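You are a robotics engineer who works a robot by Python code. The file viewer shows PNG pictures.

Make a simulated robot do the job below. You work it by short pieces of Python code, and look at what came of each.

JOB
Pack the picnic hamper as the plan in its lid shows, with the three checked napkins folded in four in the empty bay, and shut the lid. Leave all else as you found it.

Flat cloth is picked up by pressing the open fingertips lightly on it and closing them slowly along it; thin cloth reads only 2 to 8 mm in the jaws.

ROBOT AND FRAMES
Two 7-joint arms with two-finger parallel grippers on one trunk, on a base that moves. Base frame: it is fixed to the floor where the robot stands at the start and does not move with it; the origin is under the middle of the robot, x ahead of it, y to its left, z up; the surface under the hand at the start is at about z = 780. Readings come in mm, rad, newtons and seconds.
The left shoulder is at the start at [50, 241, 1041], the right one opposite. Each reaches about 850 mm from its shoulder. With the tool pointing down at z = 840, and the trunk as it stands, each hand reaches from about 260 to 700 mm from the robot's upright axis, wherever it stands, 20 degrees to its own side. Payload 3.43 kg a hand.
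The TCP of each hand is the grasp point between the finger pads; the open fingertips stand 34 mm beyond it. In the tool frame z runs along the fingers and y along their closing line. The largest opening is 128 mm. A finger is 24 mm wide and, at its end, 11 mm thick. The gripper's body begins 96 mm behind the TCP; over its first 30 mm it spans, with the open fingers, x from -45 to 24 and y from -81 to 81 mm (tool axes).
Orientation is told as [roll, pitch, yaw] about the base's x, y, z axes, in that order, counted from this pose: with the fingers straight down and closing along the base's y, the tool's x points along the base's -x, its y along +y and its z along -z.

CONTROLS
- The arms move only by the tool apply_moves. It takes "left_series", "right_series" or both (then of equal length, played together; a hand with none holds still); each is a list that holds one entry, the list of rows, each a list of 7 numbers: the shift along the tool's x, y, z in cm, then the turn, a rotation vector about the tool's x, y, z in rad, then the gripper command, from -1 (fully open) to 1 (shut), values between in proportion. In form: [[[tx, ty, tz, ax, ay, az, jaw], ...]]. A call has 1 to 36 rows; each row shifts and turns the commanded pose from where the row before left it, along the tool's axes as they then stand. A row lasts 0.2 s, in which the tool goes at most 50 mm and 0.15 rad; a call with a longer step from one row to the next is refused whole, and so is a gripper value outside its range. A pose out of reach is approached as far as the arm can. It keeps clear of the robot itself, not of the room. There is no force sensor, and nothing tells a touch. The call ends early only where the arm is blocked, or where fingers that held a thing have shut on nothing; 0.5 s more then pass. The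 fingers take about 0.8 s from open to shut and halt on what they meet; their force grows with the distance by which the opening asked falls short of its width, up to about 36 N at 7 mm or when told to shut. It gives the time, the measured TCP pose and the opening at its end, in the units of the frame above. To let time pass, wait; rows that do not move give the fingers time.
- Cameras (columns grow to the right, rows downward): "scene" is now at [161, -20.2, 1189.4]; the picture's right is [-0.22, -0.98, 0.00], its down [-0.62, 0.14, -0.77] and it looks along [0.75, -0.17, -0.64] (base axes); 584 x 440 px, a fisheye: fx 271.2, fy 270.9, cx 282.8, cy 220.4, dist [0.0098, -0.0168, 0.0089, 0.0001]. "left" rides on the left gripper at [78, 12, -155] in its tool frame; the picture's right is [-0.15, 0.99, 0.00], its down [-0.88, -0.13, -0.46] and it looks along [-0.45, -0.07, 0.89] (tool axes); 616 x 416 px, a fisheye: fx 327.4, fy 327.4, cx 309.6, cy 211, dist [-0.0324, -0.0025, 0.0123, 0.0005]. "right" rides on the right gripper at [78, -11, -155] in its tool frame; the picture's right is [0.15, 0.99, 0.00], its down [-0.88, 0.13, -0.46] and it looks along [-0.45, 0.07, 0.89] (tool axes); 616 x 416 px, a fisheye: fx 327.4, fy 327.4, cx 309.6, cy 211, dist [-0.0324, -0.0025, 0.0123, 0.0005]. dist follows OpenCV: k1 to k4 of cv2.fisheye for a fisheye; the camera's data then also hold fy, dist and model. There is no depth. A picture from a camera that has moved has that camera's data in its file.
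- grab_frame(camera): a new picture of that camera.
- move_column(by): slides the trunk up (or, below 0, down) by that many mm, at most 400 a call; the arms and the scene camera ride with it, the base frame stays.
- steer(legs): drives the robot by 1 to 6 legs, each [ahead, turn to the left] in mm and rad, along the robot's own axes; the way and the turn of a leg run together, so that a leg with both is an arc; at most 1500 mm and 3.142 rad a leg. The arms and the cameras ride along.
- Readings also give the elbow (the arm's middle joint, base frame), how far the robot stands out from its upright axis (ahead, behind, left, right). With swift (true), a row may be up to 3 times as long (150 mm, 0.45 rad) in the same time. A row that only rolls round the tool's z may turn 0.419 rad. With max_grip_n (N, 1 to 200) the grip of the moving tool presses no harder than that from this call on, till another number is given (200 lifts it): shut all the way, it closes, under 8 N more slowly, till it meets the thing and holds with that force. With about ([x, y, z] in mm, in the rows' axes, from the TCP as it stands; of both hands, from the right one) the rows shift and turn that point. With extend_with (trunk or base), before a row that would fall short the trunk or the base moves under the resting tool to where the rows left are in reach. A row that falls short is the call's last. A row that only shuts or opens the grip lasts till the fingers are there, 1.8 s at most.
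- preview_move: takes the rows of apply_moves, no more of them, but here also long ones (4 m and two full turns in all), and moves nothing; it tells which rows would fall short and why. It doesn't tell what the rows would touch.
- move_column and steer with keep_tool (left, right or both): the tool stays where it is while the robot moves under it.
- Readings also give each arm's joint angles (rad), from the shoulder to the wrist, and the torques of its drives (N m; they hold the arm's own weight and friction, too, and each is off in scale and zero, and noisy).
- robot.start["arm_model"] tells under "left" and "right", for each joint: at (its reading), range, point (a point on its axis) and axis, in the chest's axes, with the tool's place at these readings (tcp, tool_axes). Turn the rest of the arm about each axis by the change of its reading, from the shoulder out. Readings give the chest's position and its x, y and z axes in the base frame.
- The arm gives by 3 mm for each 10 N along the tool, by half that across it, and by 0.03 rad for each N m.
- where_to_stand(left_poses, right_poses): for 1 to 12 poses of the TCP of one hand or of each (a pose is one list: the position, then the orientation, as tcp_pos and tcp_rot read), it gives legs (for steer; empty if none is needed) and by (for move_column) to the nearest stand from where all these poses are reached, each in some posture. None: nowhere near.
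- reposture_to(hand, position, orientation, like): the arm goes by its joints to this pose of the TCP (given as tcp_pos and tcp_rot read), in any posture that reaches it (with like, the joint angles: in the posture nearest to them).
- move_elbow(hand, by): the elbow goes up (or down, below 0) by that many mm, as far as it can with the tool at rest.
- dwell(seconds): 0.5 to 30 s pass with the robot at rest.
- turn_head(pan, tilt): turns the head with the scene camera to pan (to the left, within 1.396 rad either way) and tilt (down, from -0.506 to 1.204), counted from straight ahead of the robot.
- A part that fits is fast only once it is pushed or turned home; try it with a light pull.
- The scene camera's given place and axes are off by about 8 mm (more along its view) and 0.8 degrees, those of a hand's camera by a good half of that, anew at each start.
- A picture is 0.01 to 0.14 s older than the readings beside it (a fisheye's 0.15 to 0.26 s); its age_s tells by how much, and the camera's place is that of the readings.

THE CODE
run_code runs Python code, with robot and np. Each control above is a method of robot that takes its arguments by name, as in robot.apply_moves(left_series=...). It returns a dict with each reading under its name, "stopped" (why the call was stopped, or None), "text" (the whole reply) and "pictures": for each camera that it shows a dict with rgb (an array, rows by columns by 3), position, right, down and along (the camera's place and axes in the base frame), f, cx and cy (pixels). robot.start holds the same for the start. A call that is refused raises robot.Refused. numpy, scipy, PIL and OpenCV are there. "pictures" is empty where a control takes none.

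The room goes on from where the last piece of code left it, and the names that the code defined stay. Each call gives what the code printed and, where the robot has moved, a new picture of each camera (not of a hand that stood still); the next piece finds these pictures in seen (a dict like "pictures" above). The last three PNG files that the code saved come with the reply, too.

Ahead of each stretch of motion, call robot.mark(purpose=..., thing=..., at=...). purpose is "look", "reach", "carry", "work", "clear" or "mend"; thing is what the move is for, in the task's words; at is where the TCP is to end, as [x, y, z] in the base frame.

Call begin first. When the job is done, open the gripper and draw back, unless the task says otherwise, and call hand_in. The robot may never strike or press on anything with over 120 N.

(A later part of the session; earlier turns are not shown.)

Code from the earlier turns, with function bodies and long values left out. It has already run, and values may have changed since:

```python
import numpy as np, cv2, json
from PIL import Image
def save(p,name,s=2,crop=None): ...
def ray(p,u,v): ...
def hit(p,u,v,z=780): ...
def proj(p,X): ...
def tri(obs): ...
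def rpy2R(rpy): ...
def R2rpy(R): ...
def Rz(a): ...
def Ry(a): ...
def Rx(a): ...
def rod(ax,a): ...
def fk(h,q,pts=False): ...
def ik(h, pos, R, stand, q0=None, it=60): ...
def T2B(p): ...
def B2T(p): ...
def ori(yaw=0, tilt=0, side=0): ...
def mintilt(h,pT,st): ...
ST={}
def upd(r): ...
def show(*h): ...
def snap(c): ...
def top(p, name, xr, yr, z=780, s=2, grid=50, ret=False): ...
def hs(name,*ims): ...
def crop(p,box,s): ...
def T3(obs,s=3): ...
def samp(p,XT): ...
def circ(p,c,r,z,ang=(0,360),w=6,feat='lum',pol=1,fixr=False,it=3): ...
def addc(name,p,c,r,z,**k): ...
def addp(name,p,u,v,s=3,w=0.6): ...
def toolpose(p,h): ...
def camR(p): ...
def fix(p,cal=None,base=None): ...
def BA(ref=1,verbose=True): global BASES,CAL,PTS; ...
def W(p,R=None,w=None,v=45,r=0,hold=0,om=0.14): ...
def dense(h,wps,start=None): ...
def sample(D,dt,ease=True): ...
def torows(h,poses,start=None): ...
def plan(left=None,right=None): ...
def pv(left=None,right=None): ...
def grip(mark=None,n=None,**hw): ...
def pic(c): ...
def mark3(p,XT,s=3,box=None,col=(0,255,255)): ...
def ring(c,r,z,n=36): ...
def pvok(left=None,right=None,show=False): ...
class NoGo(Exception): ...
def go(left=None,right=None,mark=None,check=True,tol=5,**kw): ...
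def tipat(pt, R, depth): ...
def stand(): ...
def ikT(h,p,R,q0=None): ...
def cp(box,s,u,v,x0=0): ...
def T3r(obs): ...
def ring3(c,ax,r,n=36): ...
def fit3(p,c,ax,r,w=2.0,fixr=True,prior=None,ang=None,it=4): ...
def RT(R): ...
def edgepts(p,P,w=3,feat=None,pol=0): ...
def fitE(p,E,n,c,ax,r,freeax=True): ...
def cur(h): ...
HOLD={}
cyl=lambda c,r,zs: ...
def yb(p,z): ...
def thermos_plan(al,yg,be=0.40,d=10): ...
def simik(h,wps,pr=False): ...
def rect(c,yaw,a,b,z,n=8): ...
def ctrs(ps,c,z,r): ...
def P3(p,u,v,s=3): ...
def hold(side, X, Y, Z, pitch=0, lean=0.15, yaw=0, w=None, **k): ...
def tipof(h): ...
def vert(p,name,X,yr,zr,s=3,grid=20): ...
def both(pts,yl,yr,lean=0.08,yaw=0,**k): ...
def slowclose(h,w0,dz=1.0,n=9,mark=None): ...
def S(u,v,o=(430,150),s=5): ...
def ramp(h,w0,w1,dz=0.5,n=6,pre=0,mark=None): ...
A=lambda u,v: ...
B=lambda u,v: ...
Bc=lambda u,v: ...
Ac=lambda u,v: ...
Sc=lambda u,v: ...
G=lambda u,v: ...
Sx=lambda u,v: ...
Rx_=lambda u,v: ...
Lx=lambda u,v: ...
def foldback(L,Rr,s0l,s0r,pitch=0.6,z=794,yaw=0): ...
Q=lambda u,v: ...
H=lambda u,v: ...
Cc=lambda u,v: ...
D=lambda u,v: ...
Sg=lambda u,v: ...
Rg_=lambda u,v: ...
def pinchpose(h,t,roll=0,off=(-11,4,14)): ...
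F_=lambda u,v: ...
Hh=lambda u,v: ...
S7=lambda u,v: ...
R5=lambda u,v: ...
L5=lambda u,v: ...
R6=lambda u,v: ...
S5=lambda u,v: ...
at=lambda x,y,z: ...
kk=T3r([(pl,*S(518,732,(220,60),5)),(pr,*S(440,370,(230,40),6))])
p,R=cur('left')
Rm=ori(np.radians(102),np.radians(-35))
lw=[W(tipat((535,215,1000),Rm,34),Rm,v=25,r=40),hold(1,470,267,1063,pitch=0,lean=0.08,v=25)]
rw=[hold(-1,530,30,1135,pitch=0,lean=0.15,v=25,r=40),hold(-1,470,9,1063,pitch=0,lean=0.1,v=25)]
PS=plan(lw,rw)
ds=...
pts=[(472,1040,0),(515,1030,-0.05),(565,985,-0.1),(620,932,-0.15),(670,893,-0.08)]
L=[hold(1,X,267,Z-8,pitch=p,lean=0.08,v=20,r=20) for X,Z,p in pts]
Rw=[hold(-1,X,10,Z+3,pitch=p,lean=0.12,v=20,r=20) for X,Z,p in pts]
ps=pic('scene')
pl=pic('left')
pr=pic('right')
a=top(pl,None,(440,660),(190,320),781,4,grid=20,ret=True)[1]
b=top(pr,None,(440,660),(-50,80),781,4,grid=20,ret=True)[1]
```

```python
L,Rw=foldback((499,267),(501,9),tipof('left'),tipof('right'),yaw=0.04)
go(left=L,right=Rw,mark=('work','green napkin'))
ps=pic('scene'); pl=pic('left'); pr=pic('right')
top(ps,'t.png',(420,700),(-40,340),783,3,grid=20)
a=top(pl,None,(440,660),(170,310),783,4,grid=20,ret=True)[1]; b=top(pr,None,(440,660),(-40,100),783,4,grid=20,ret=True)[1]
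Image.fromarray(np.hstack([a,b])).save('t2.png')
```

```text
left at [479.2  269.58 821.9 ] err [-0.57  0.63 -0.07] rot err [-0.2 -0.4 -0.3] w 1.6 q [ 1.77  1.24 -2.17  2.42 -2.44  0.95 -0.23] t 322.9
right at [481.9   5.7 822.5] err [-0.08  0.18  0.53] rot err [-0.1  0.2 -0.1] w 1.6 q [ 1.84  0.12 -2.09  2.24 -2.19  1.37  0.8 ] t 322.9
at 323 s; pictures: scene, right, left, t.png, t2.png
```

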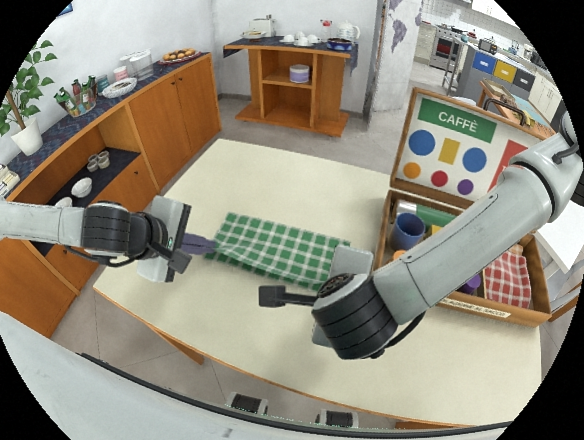

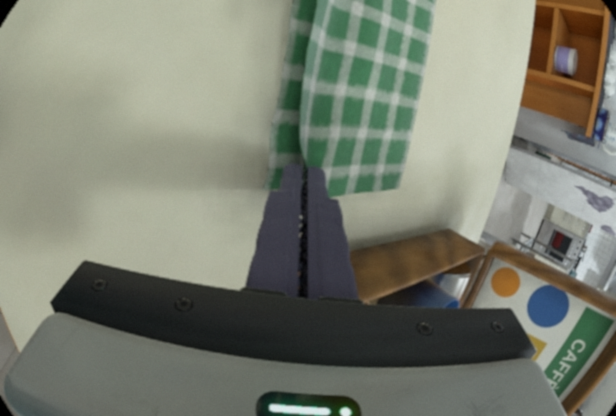

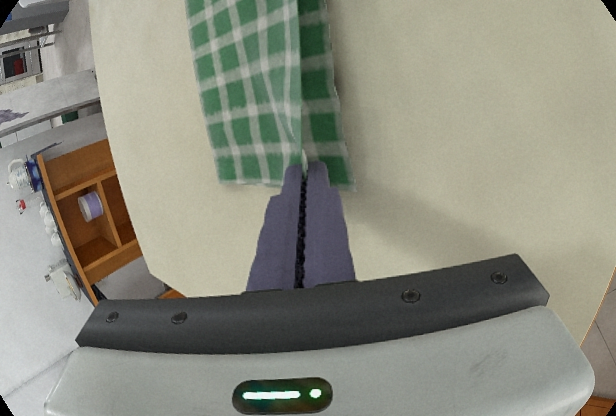

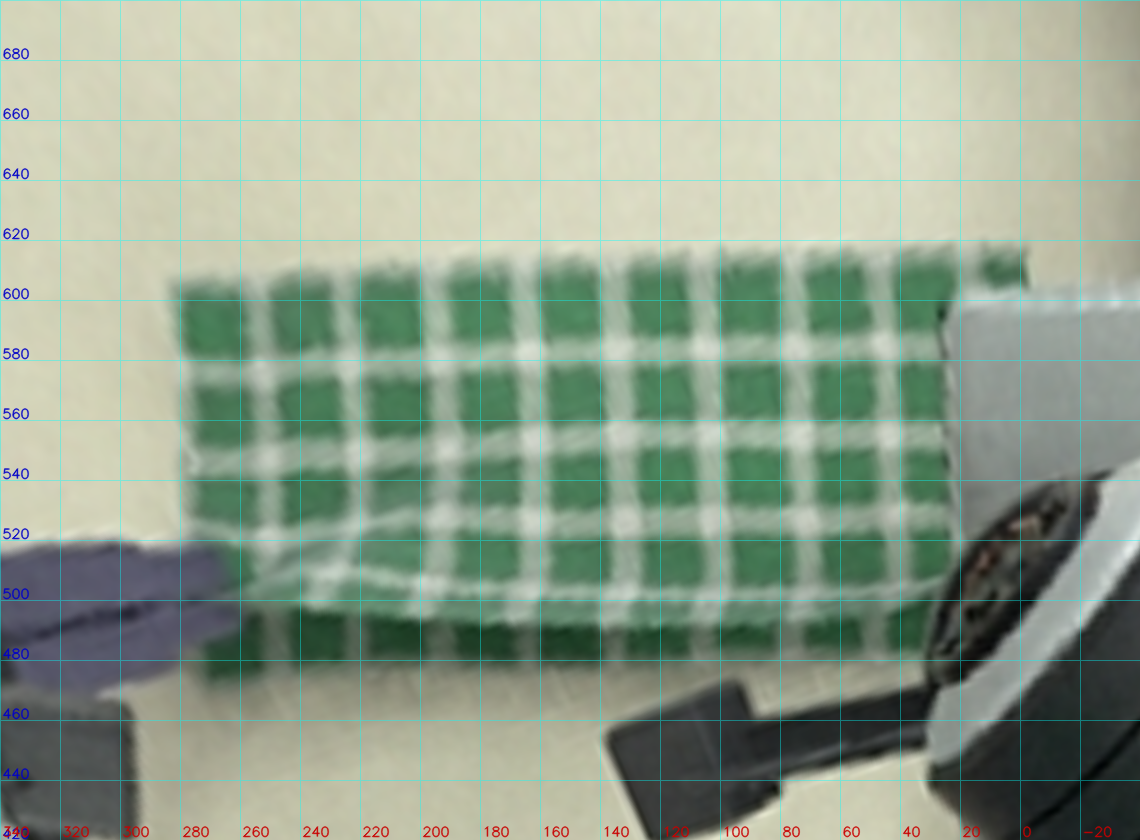

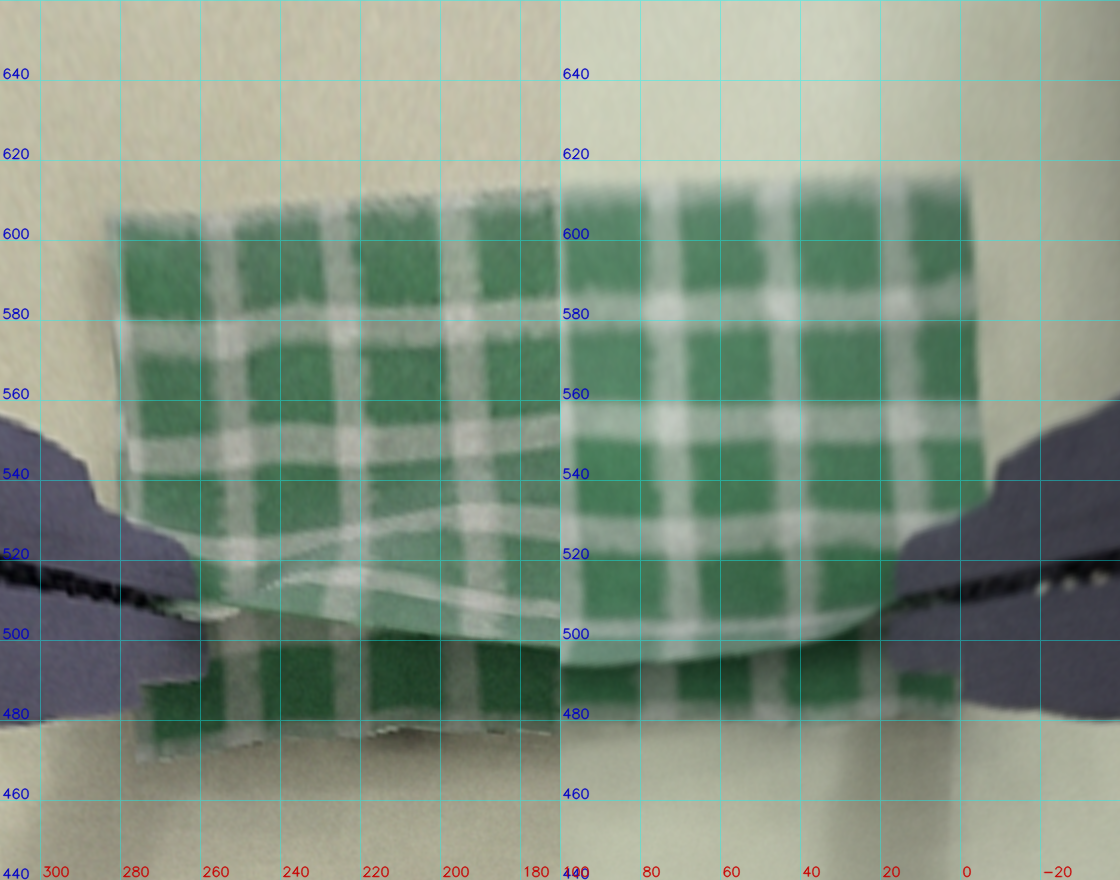

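```python
grip(left=16,right=16,mark=('clear','green napkin'))
L=[hold(1,492,296,799,pitch=0.6,lean=0.08,yaw=0.04,v=12,r=6),hold(1,484,315,850,pitch=0.45,lean=0.08,v=25)]
Rw=[hold(-1,496,-22,798,pitch=0.6,lean=0.08,yaw=0.04,v=12,r=6),hold(-1,488,-24,850,pitch=0.45,lean=0.08,v=25)]
go(left=L,right=Rw,mark=('clear','green napkin'))
ps=pic('scene'); pl=pic('left'); pr=pic('right')
top(ps,'t.png',(420,700),(-40,340),783,3,grid=20)
a=top(pl,None,(440,660),(170,310),783,4,grid=20,ret=True)[1]; b=top(pr,None,(440,660),(-40,100),783,4,grid=20,ret=True)[1]
Image.fromarray(np.hstack([a,b])).save('t2.png')
```

```text
left grip 15.6 [479.4  269.54 822.1 ] None
right grip 15.6 [481.69   5.64 822.5 ] None
left at [469.16 318.33 880.1 ] err [-0.1   0.61 -0.42] rot err [ 0.1 -0.1 -0.1] w 15.6 q [ 2.    1.4  -2.06  2.33 -1.84  1.09 -0.76] t 325.4
right at [472.99 -26.6  880.4 ] err [-0.27  0.12 -0.12] rot err [-0.2  0.3  0.1] w 15.6 q [ 2.01  0.32 -1.97  2.32 -1.87  1.28  0.61] t 325.4
at 325 s; pictures: scene, right, left, t.png, t2.png
```

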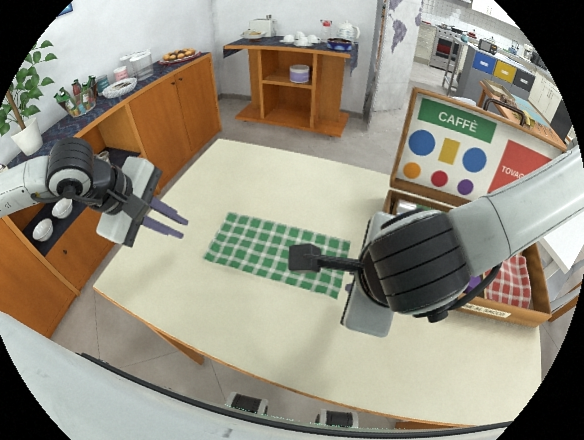

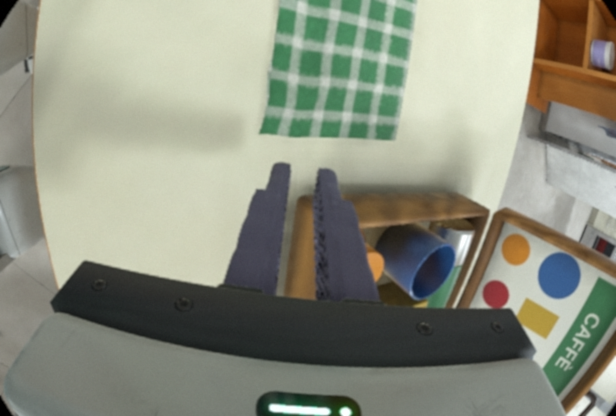

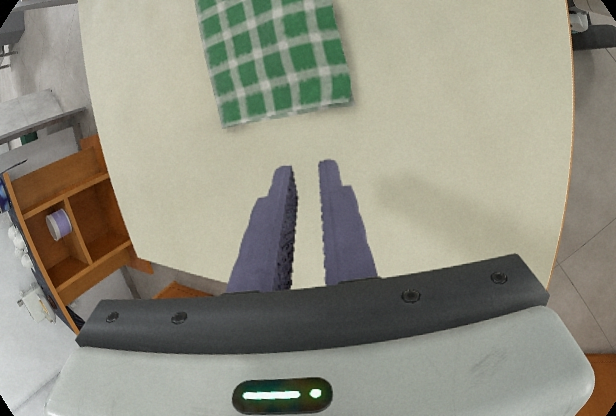

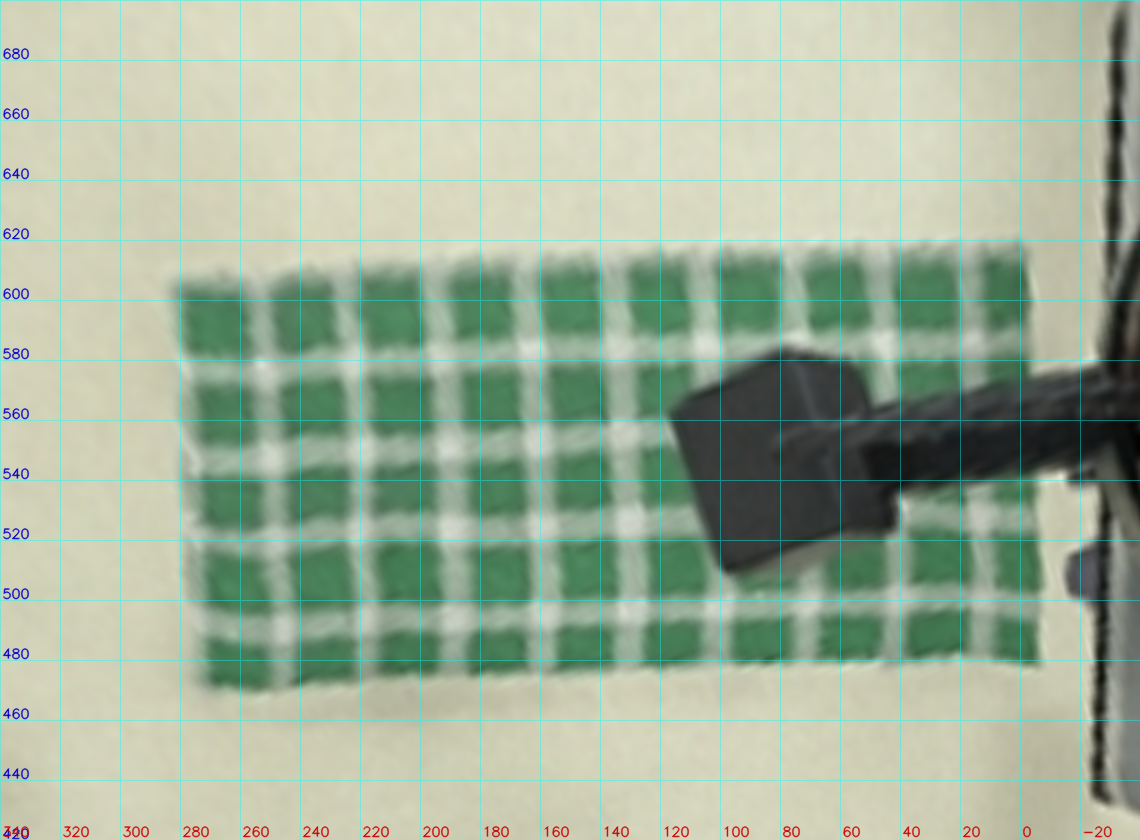

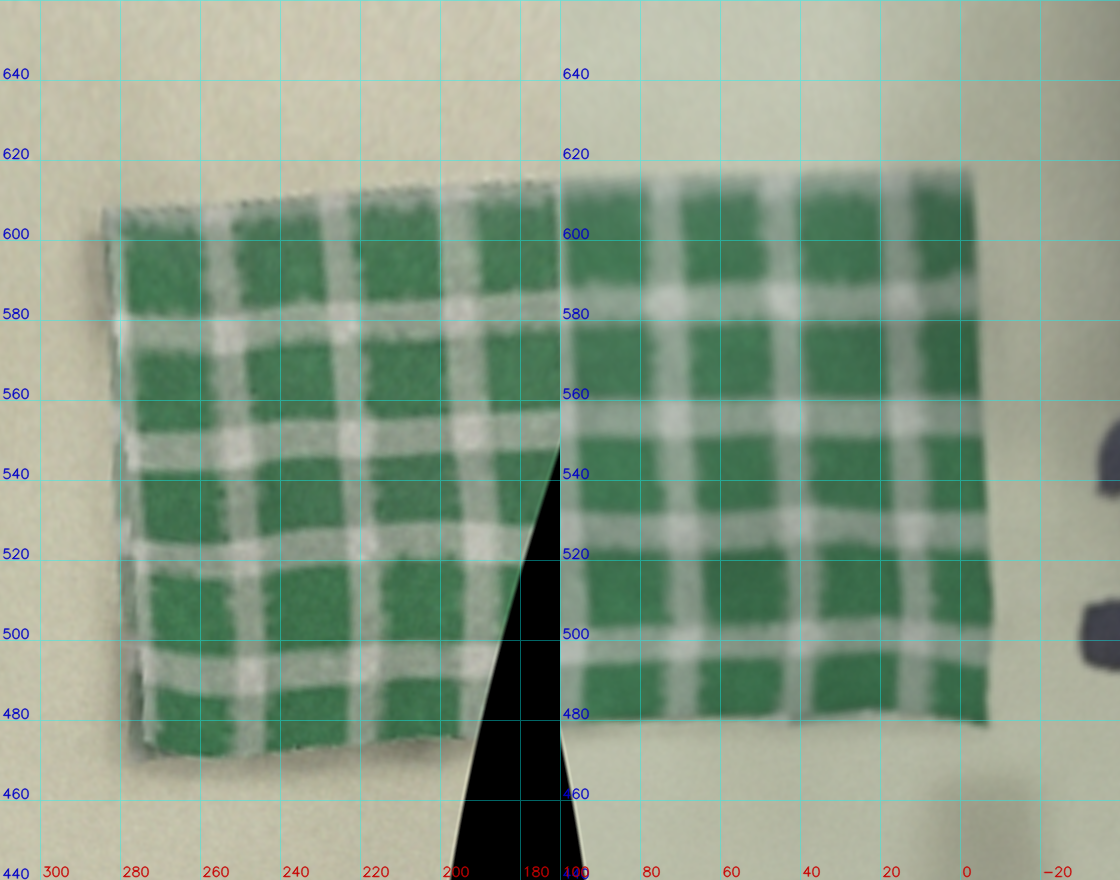

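```python
C=np.array([544,137.5,0.]); yw=0.035
rw=[W((515,55,895),ori(-0.75,0.05),r=35),W(C+[0,0,850],ori(yw),w=76,v=35,r=10),W(C+[0,0,825],ori(yw),v=15)]
lw=[hold(1,478,370,890,pitch=0.35,lean=0.08,r=20),hold(1,470,395,915,pitch=0.25,lean=0.08,w=60,r=5),hold(1,470,400,920,pitch=0.25,lean=0.08,v=15)]
go(left=lw,right=rw,mark=('reach','green napkin'))
go(right=[W(C+[0,0,814.7],ori(yw),v=8)],mark=('reach','green napkin'))
print(ST['right_joint torques'])
slowclose('right',76,dz=1.2,n=8,mark=('work','green napkin'))
ps=pic('scene'); pr=pic('right')
a=top(pr,None,(440,660),(-20,300),783,3,grid=20,ret=True)[1]
b=top(ps,None,(440,660),(-20,300),783,3,grid=20,ret=True)[1]
Image.fromarray(np.vstack([a,b])).save('t.png')
hs('h.png',crop(ps,(200,195,360,310),6))
```

```text
left at [461.51 402.55 953.  ] err [-0.11 -0.16  0.16] rot err [0.1 0.3 0.1] w 59.7 q [ 2.12  1.42 -1.9   2.01 -1.44  1.48 -1.15] t 328.7
right at [545.14 137.59 824.9 ] err [ 1.14  0.09 -0.1 ] rot err [-0.1 -0.2 -0.2] w 75.7 q [ 1.64 -0.14 -1.82  1.16 -1.41  1.37 -1.74] t 328.7
right at [543.99 136.89 815.7 ] err [-0.01 -0.61  1.  ] rot err [ 0.2 -0.1  0.2] w 75.7 q [ 1.64 -0.14 -1.84  1.17 -1.4   1.34 -1.75] t 329.5
[14.42, -0.27, 4.99, -0.81, 0.03, -0.07, -0.07]
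right w 2.3 [543.65 137.77 815.5 ] None [13.51, 1.0, 3.69, -0.41, -0.07, 0.3, -0.04] 333.3
at 333 s; pictures: scene, right, left, t.png, h.png
```

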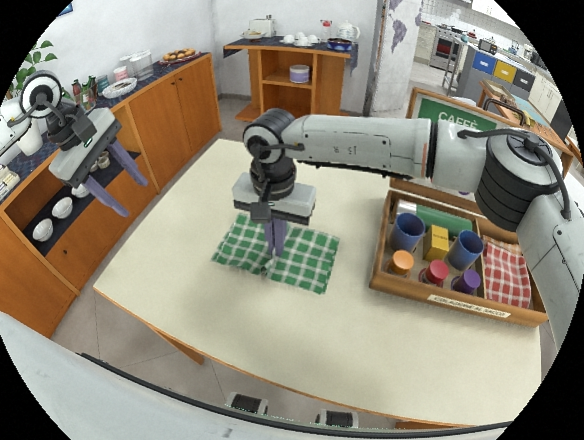

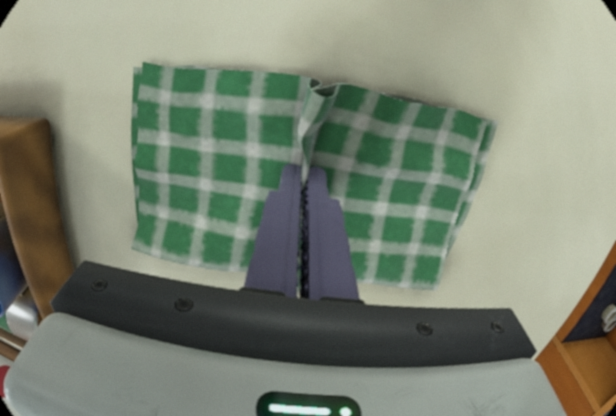

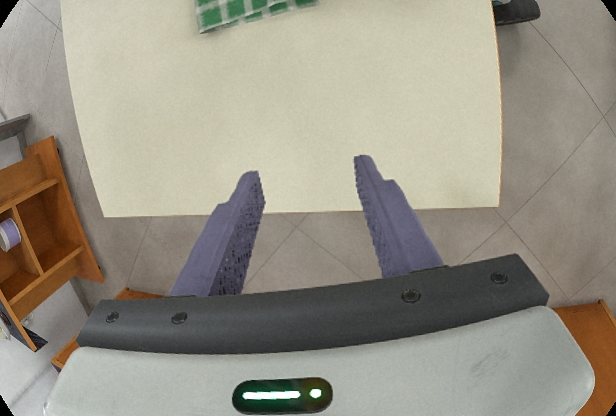

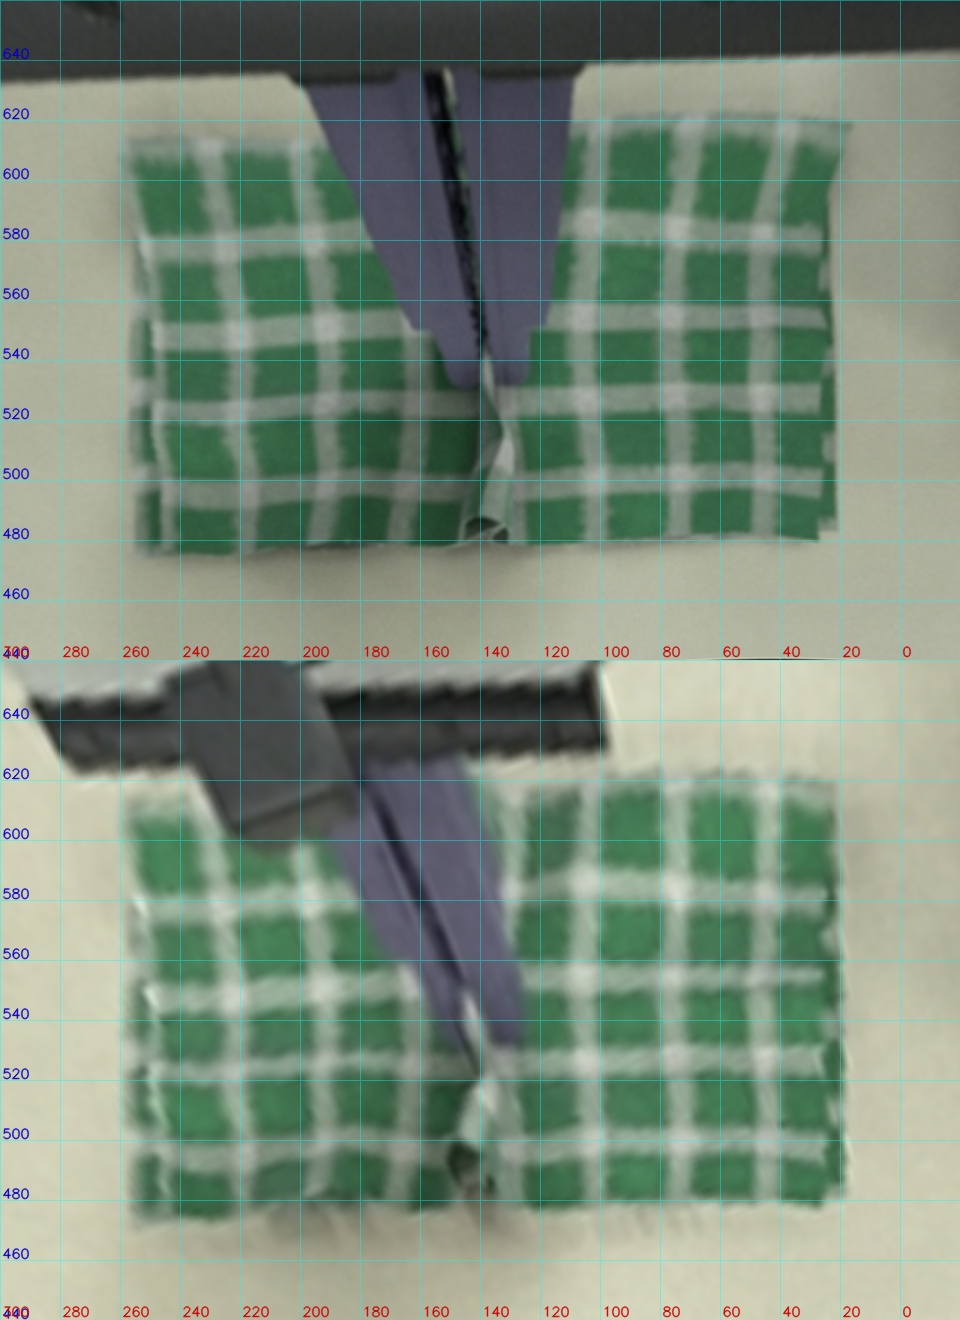

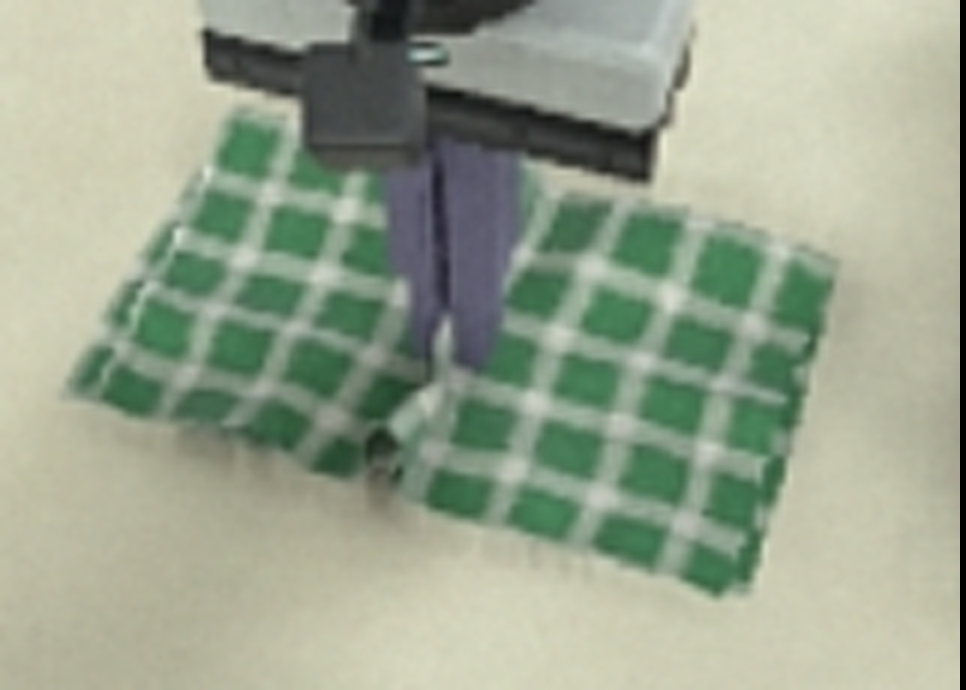

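```python
HOLD['right']=True
go(right=[W(C+[0,0,845],ori(yw),v=10)],mark=('work','green napkin'))
HOLD['right']=False
ps=pic('scene'); pr=pic('right')
hs('h.png',crop(ps,(200,185,360,310),6))
save(pr,'r.png',2)
```

```text
right at [543.59 136.97 845.4 ] err [-0.41 -0.53  0.4 ] rot err [ 0.2 -0.2  0.2] w 2.3 q [ 1.69 -0.13 -1.81  1.18 -1.37  1.38 -1.74] t 334.8
at 335 s; pictures: scene, right, h.png, r.png
```

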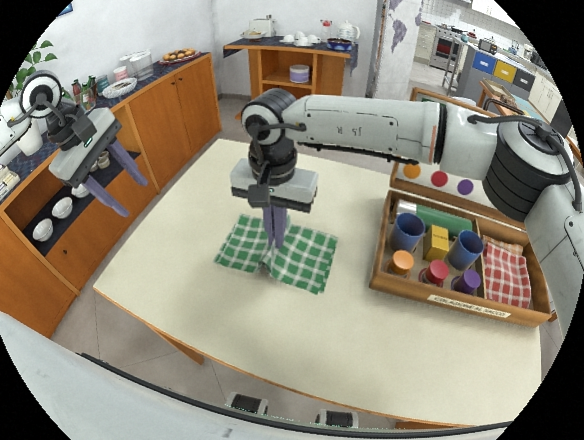

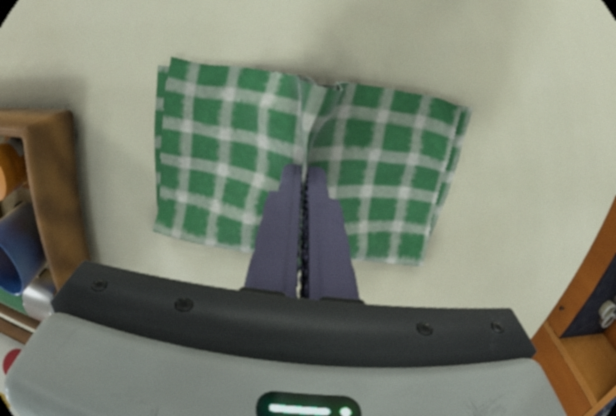

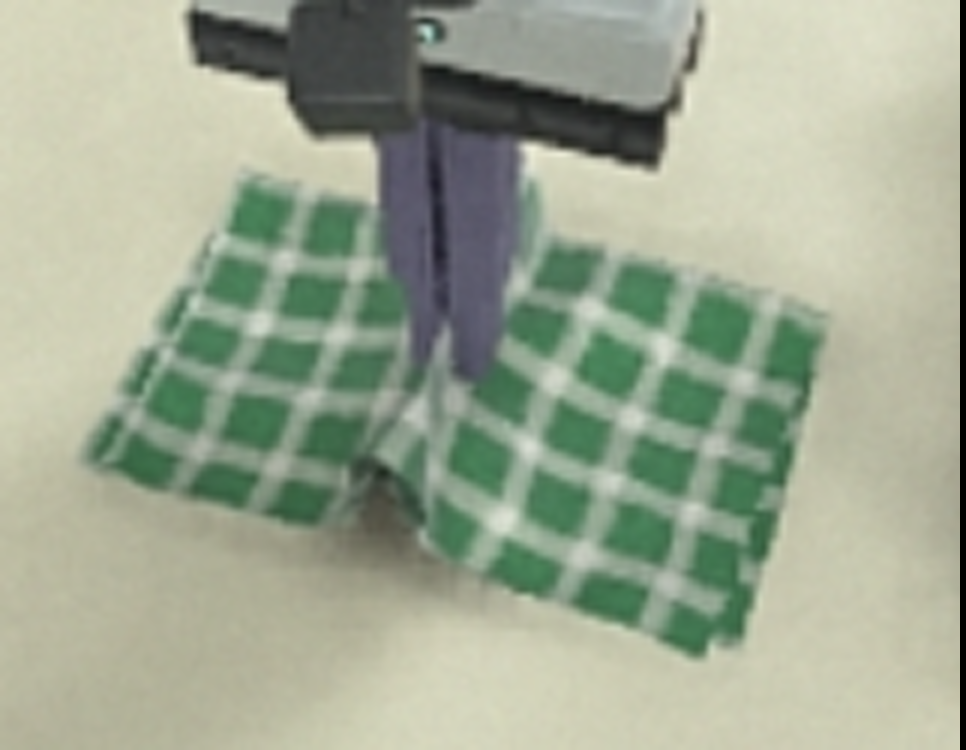

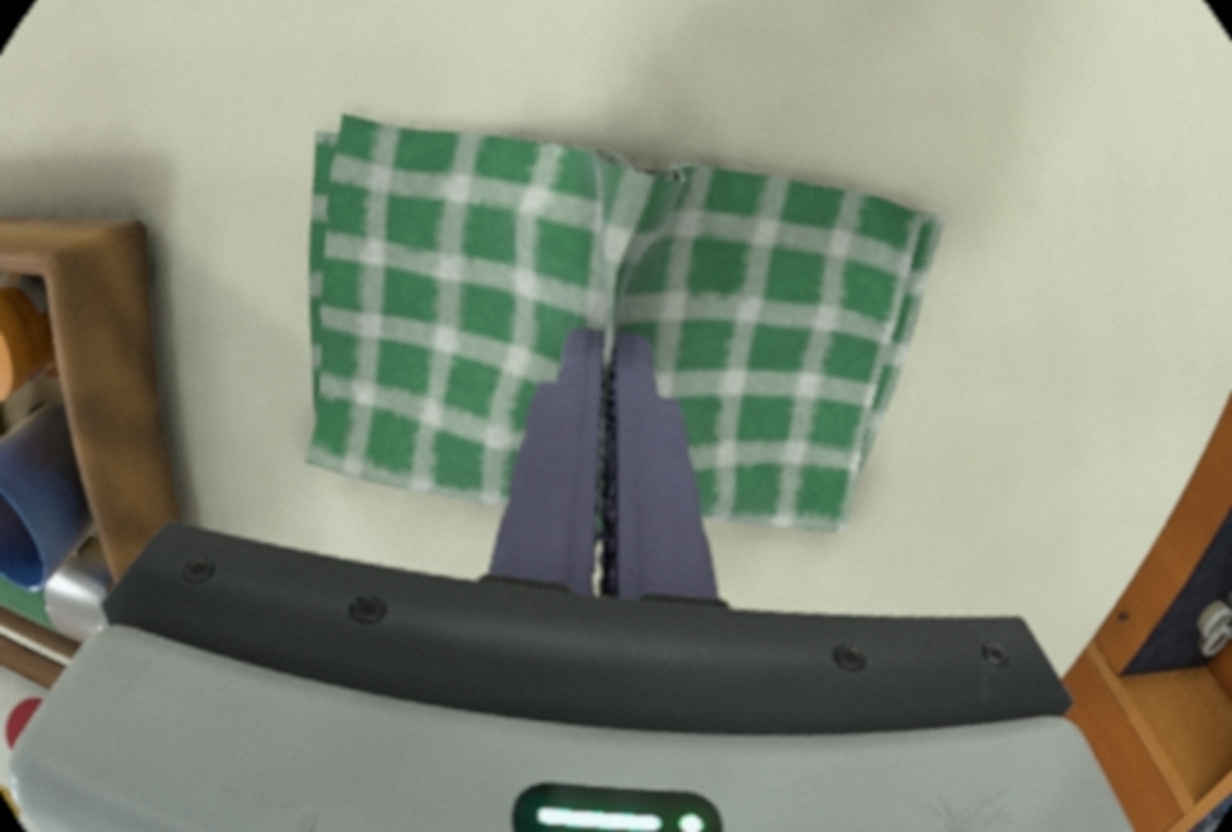

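```python
rw=[W(C+[0,0,885],ori(yw),v=15,r=10),W(C+[0,-5,965],ori(yw),v=20,r=30),W((548,10,1055),ori(-0.55),r=60,v=28),
    hold(-1,570,-290,1025,pitch=0.0,lean=0.0,yaw=0.15,r=60,v=32),
    hold(-1,578,-391,985,pitch=-0.05,lean=0.0,v=18)]
go(right=rw,mark=('carry','green napkin'))
```

```text
right at [ 580.09 -392.14 1018.1 ] err [ 0.4  -1.14 -0.86] rot err [-0.   0.2  0.1] w 2.3 q [ 2.19  1.23 -1.87  1.63 -1.32  1.9  -1.01] t 341.0
at 341 s; pictures: scene, right
```

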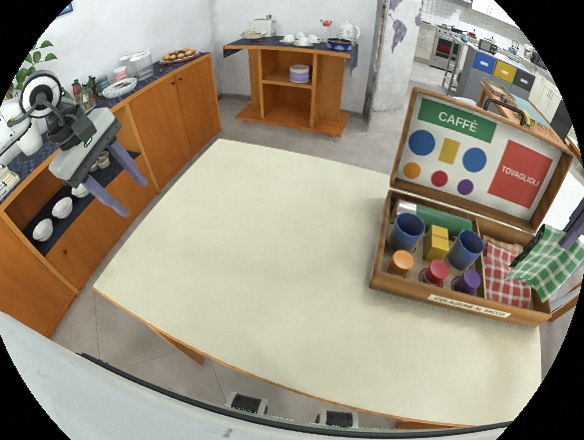

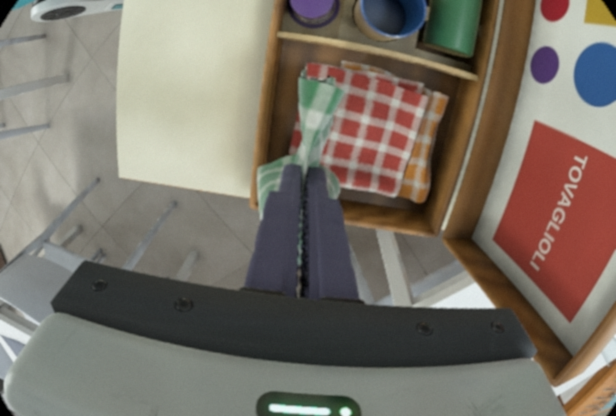

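```python
ps=pic('scene'); pr=pic('right')
hs('h.png',crop(ps,(430,170,584,340),6))
save(pr,'r.png',2)
```

```text
at 342 s; pictures: h.png, r.png
```

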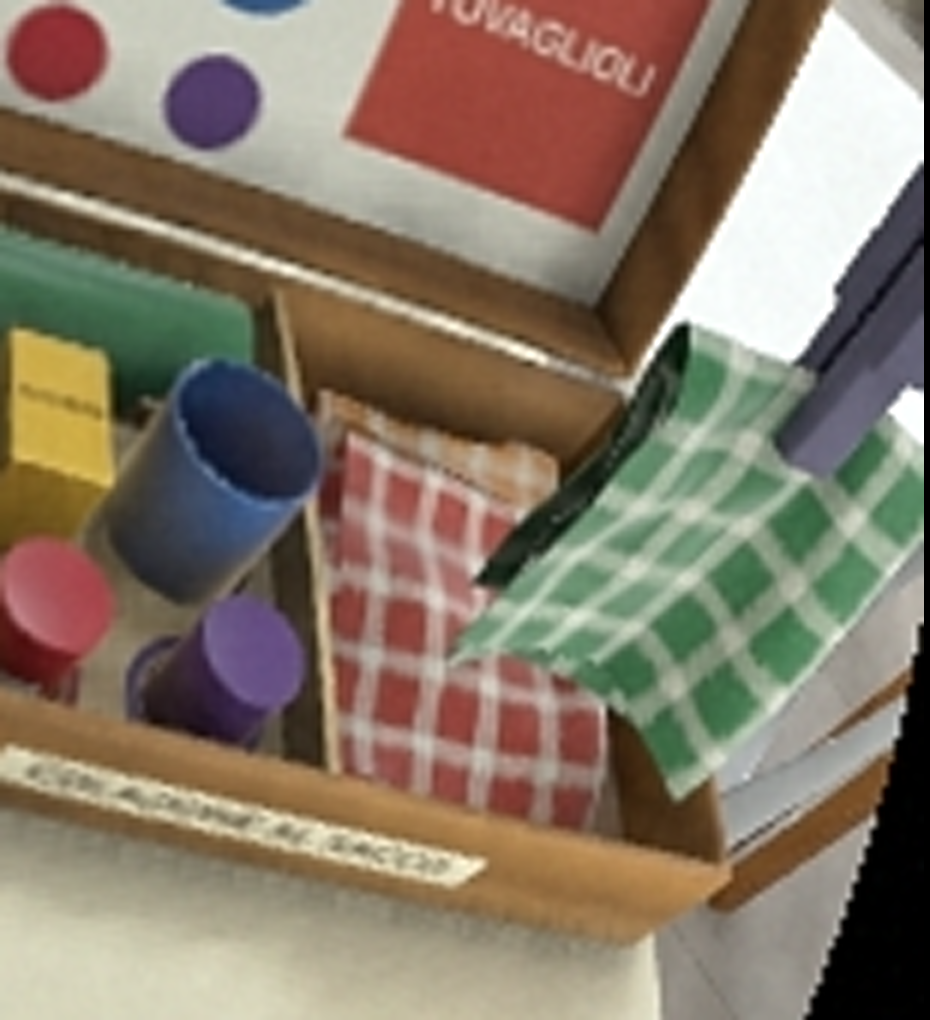

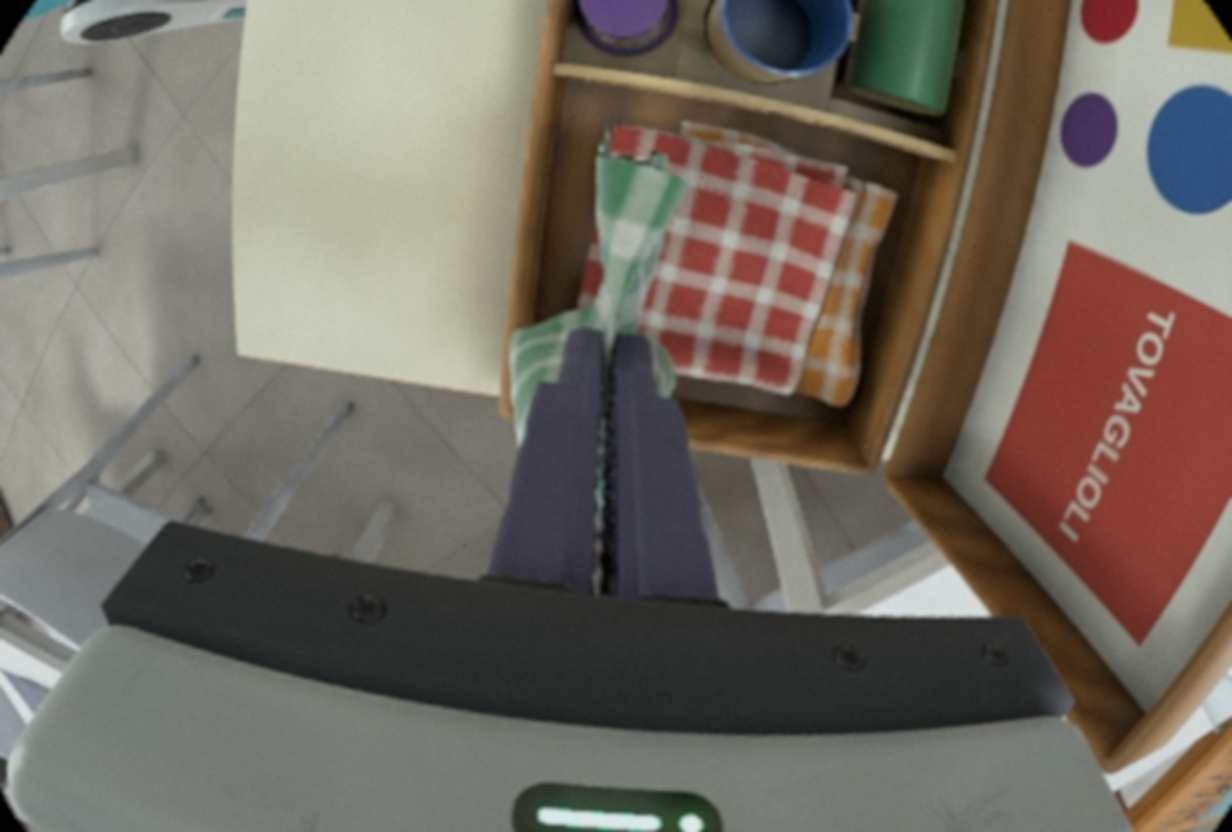

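```python
print('open corner',T3r([(ps,*Q(452,662)),(pr,*H(607,130))]),'other',T3r([(ps,*Q(477,580)),(pr,*H(660,158))]),'fold corner',T3r([(ps,*Q(677,800)),(pr,*H(512,333))]))
print(tipof('right'))
print('red top',T3r([(ps,*Q(348,433)),(pr,*H(855,193))]),T3r([(ps,*Q(372,665)),(pr,*H(655,205))]))
hs('r.png',crop(pr,(290,50,460,215),6)); hs('h.png',crop(ps,(478,230,545,315),12))
```

```text
open corner (array([ 560.4 , -324.2 ,  867.14]), [1.4, 1.4]) other (array([ 586.72, -332.25,  878.42]), [0.5, 0.5]) fold corner (array([ 528.1 , -430.17,  868.07]), [1.1, 1.1])
[ 578.26 -392.15  984.15]
red top (array([ 698.18, -331.71,  817.93]), [0.0, 0.0]) (array([ 598.75, -355.21,  797.04]), [12.1, 12.1])
at 342 s; pictures: r.png, h.png
```

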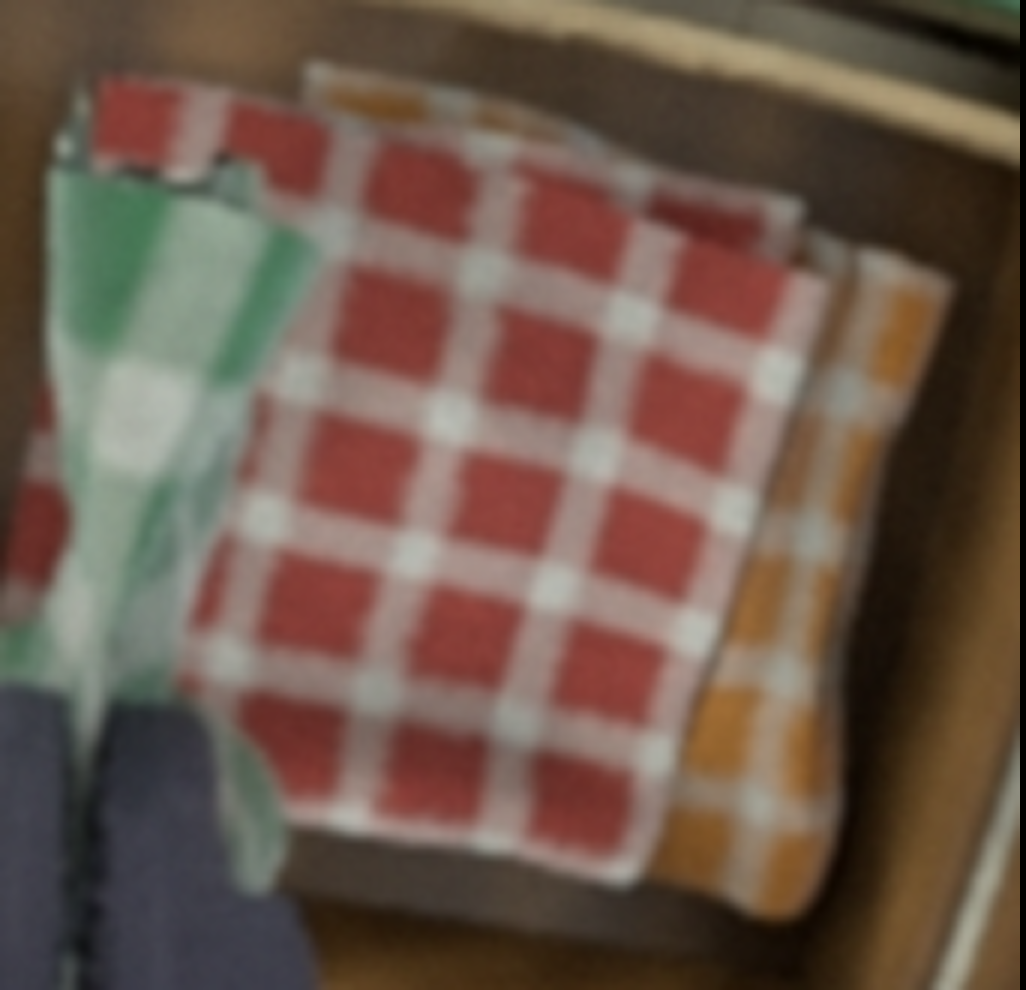

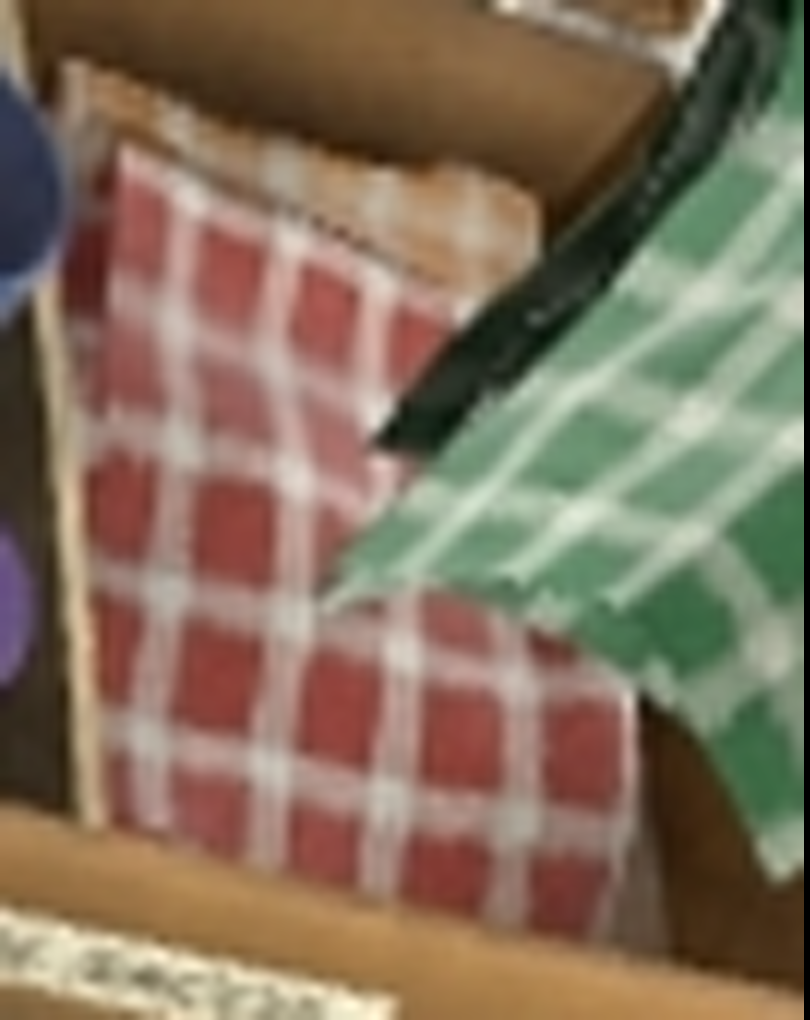

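```python
rw=[hold(-1,590,-390,940,pitch=-0.12,lean=0,v=18,r=8),hold(-1,592,-390,914,pitch=-0.25,lean=0,v=12,r=6),
    hold(-1,634,-390,908,pitch=-0.3,lean=0,v=14,r=12),hold(-1,672,-390,876,pitch=-0.28,lean=0,v=14)]
go(right=rw,mark=('carry','green napkin'))
ps=pic('scene'); pr=pic('right')
hs('h.png',crop(ps,(450,200,584,330),7))
save(pr,'r.png',2)
```

```text
right at [ 681.33 -389.26  908.7 ] err [-0.07  0.74  0.02] rot err [-0.   0.1 -0.2] w 2.3 q [ 1.8   0.79 -1.95  0.87 -1.25  1.79 -1.37] t 344.5
at 345 s; pictures: scene, right, h.png, r.png
```

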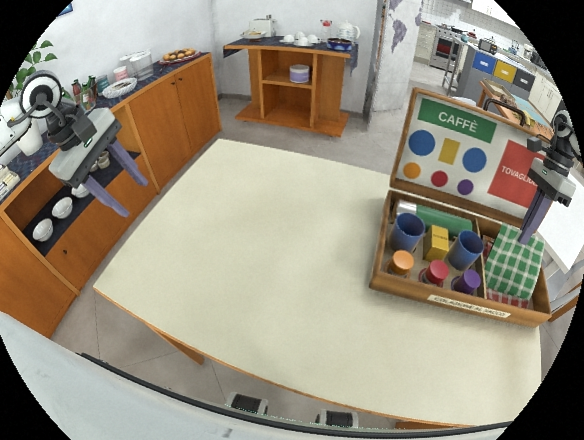

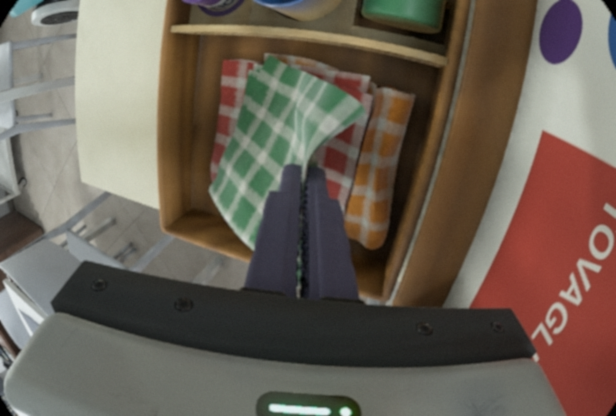

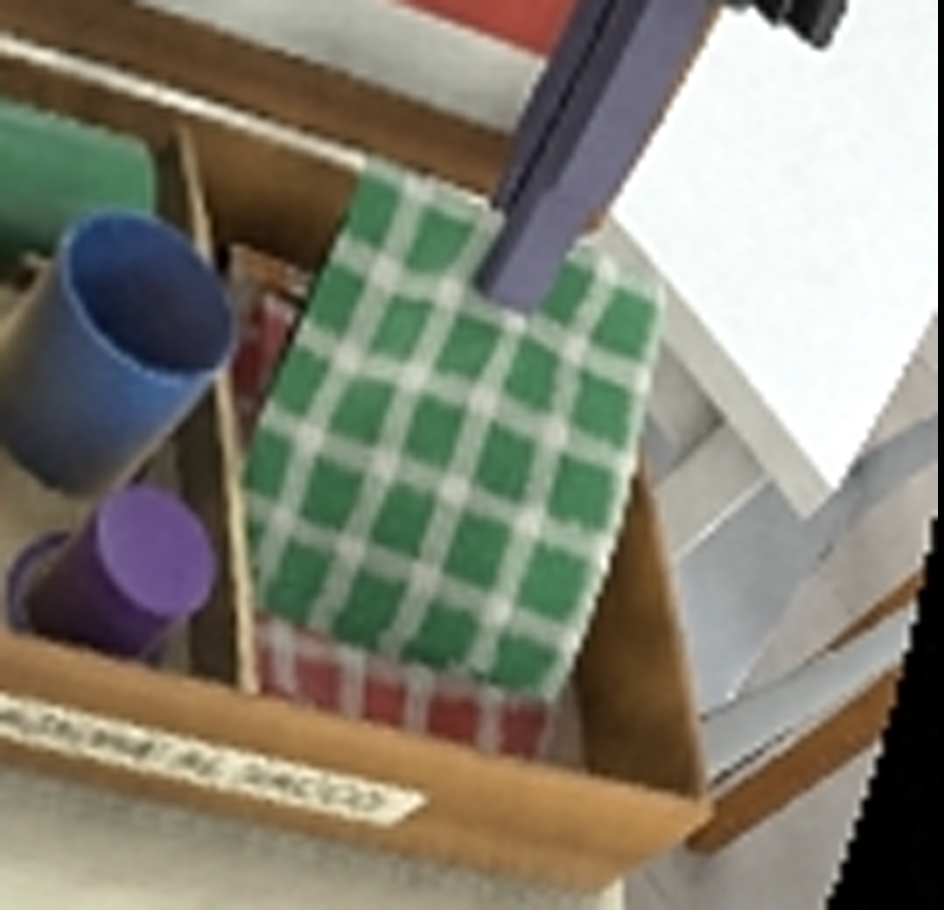

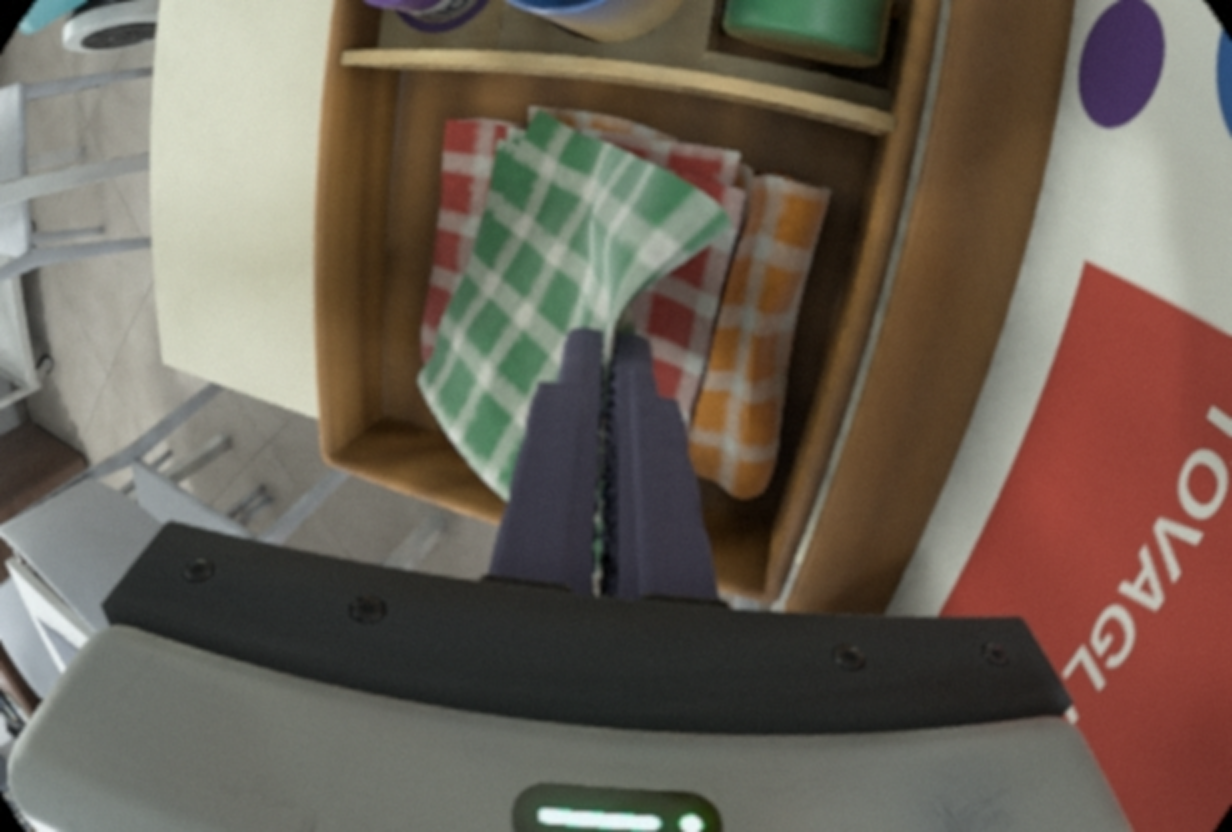

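```python
rw=[hold(-1,690,-388,850,pitch=-0.26,lean=0,yaw=0.05,v=12,r=8),hold(-1,696,-387,828,pitch=-0.24,lean=0,yaw=0.07,v=10)]
go(right=rw,mark=('carry','green napkin'))
print(ST['right_joint torques'])
ps=pic('scene'); pr=pic('right')
hs('h.png',crop(ps,(450,200,584,330),7))
save(pr,'r.png',2)
```

```text
right at [ 704.14 -387.1   860.7 ] err [ 0.08 -0.66 -0.33] rot err [ 0.2  0.1 -0.1] w 2.3 q [ 1.69  0.73 -1.94  0.76 -1.27  1.68 -1.48] t 346.3
[16.16, -1.64, 3.73, -0.91, 0.03, 0.3, -0.01]
at 346 s; pictures: scene, right, h.png, r.png
```

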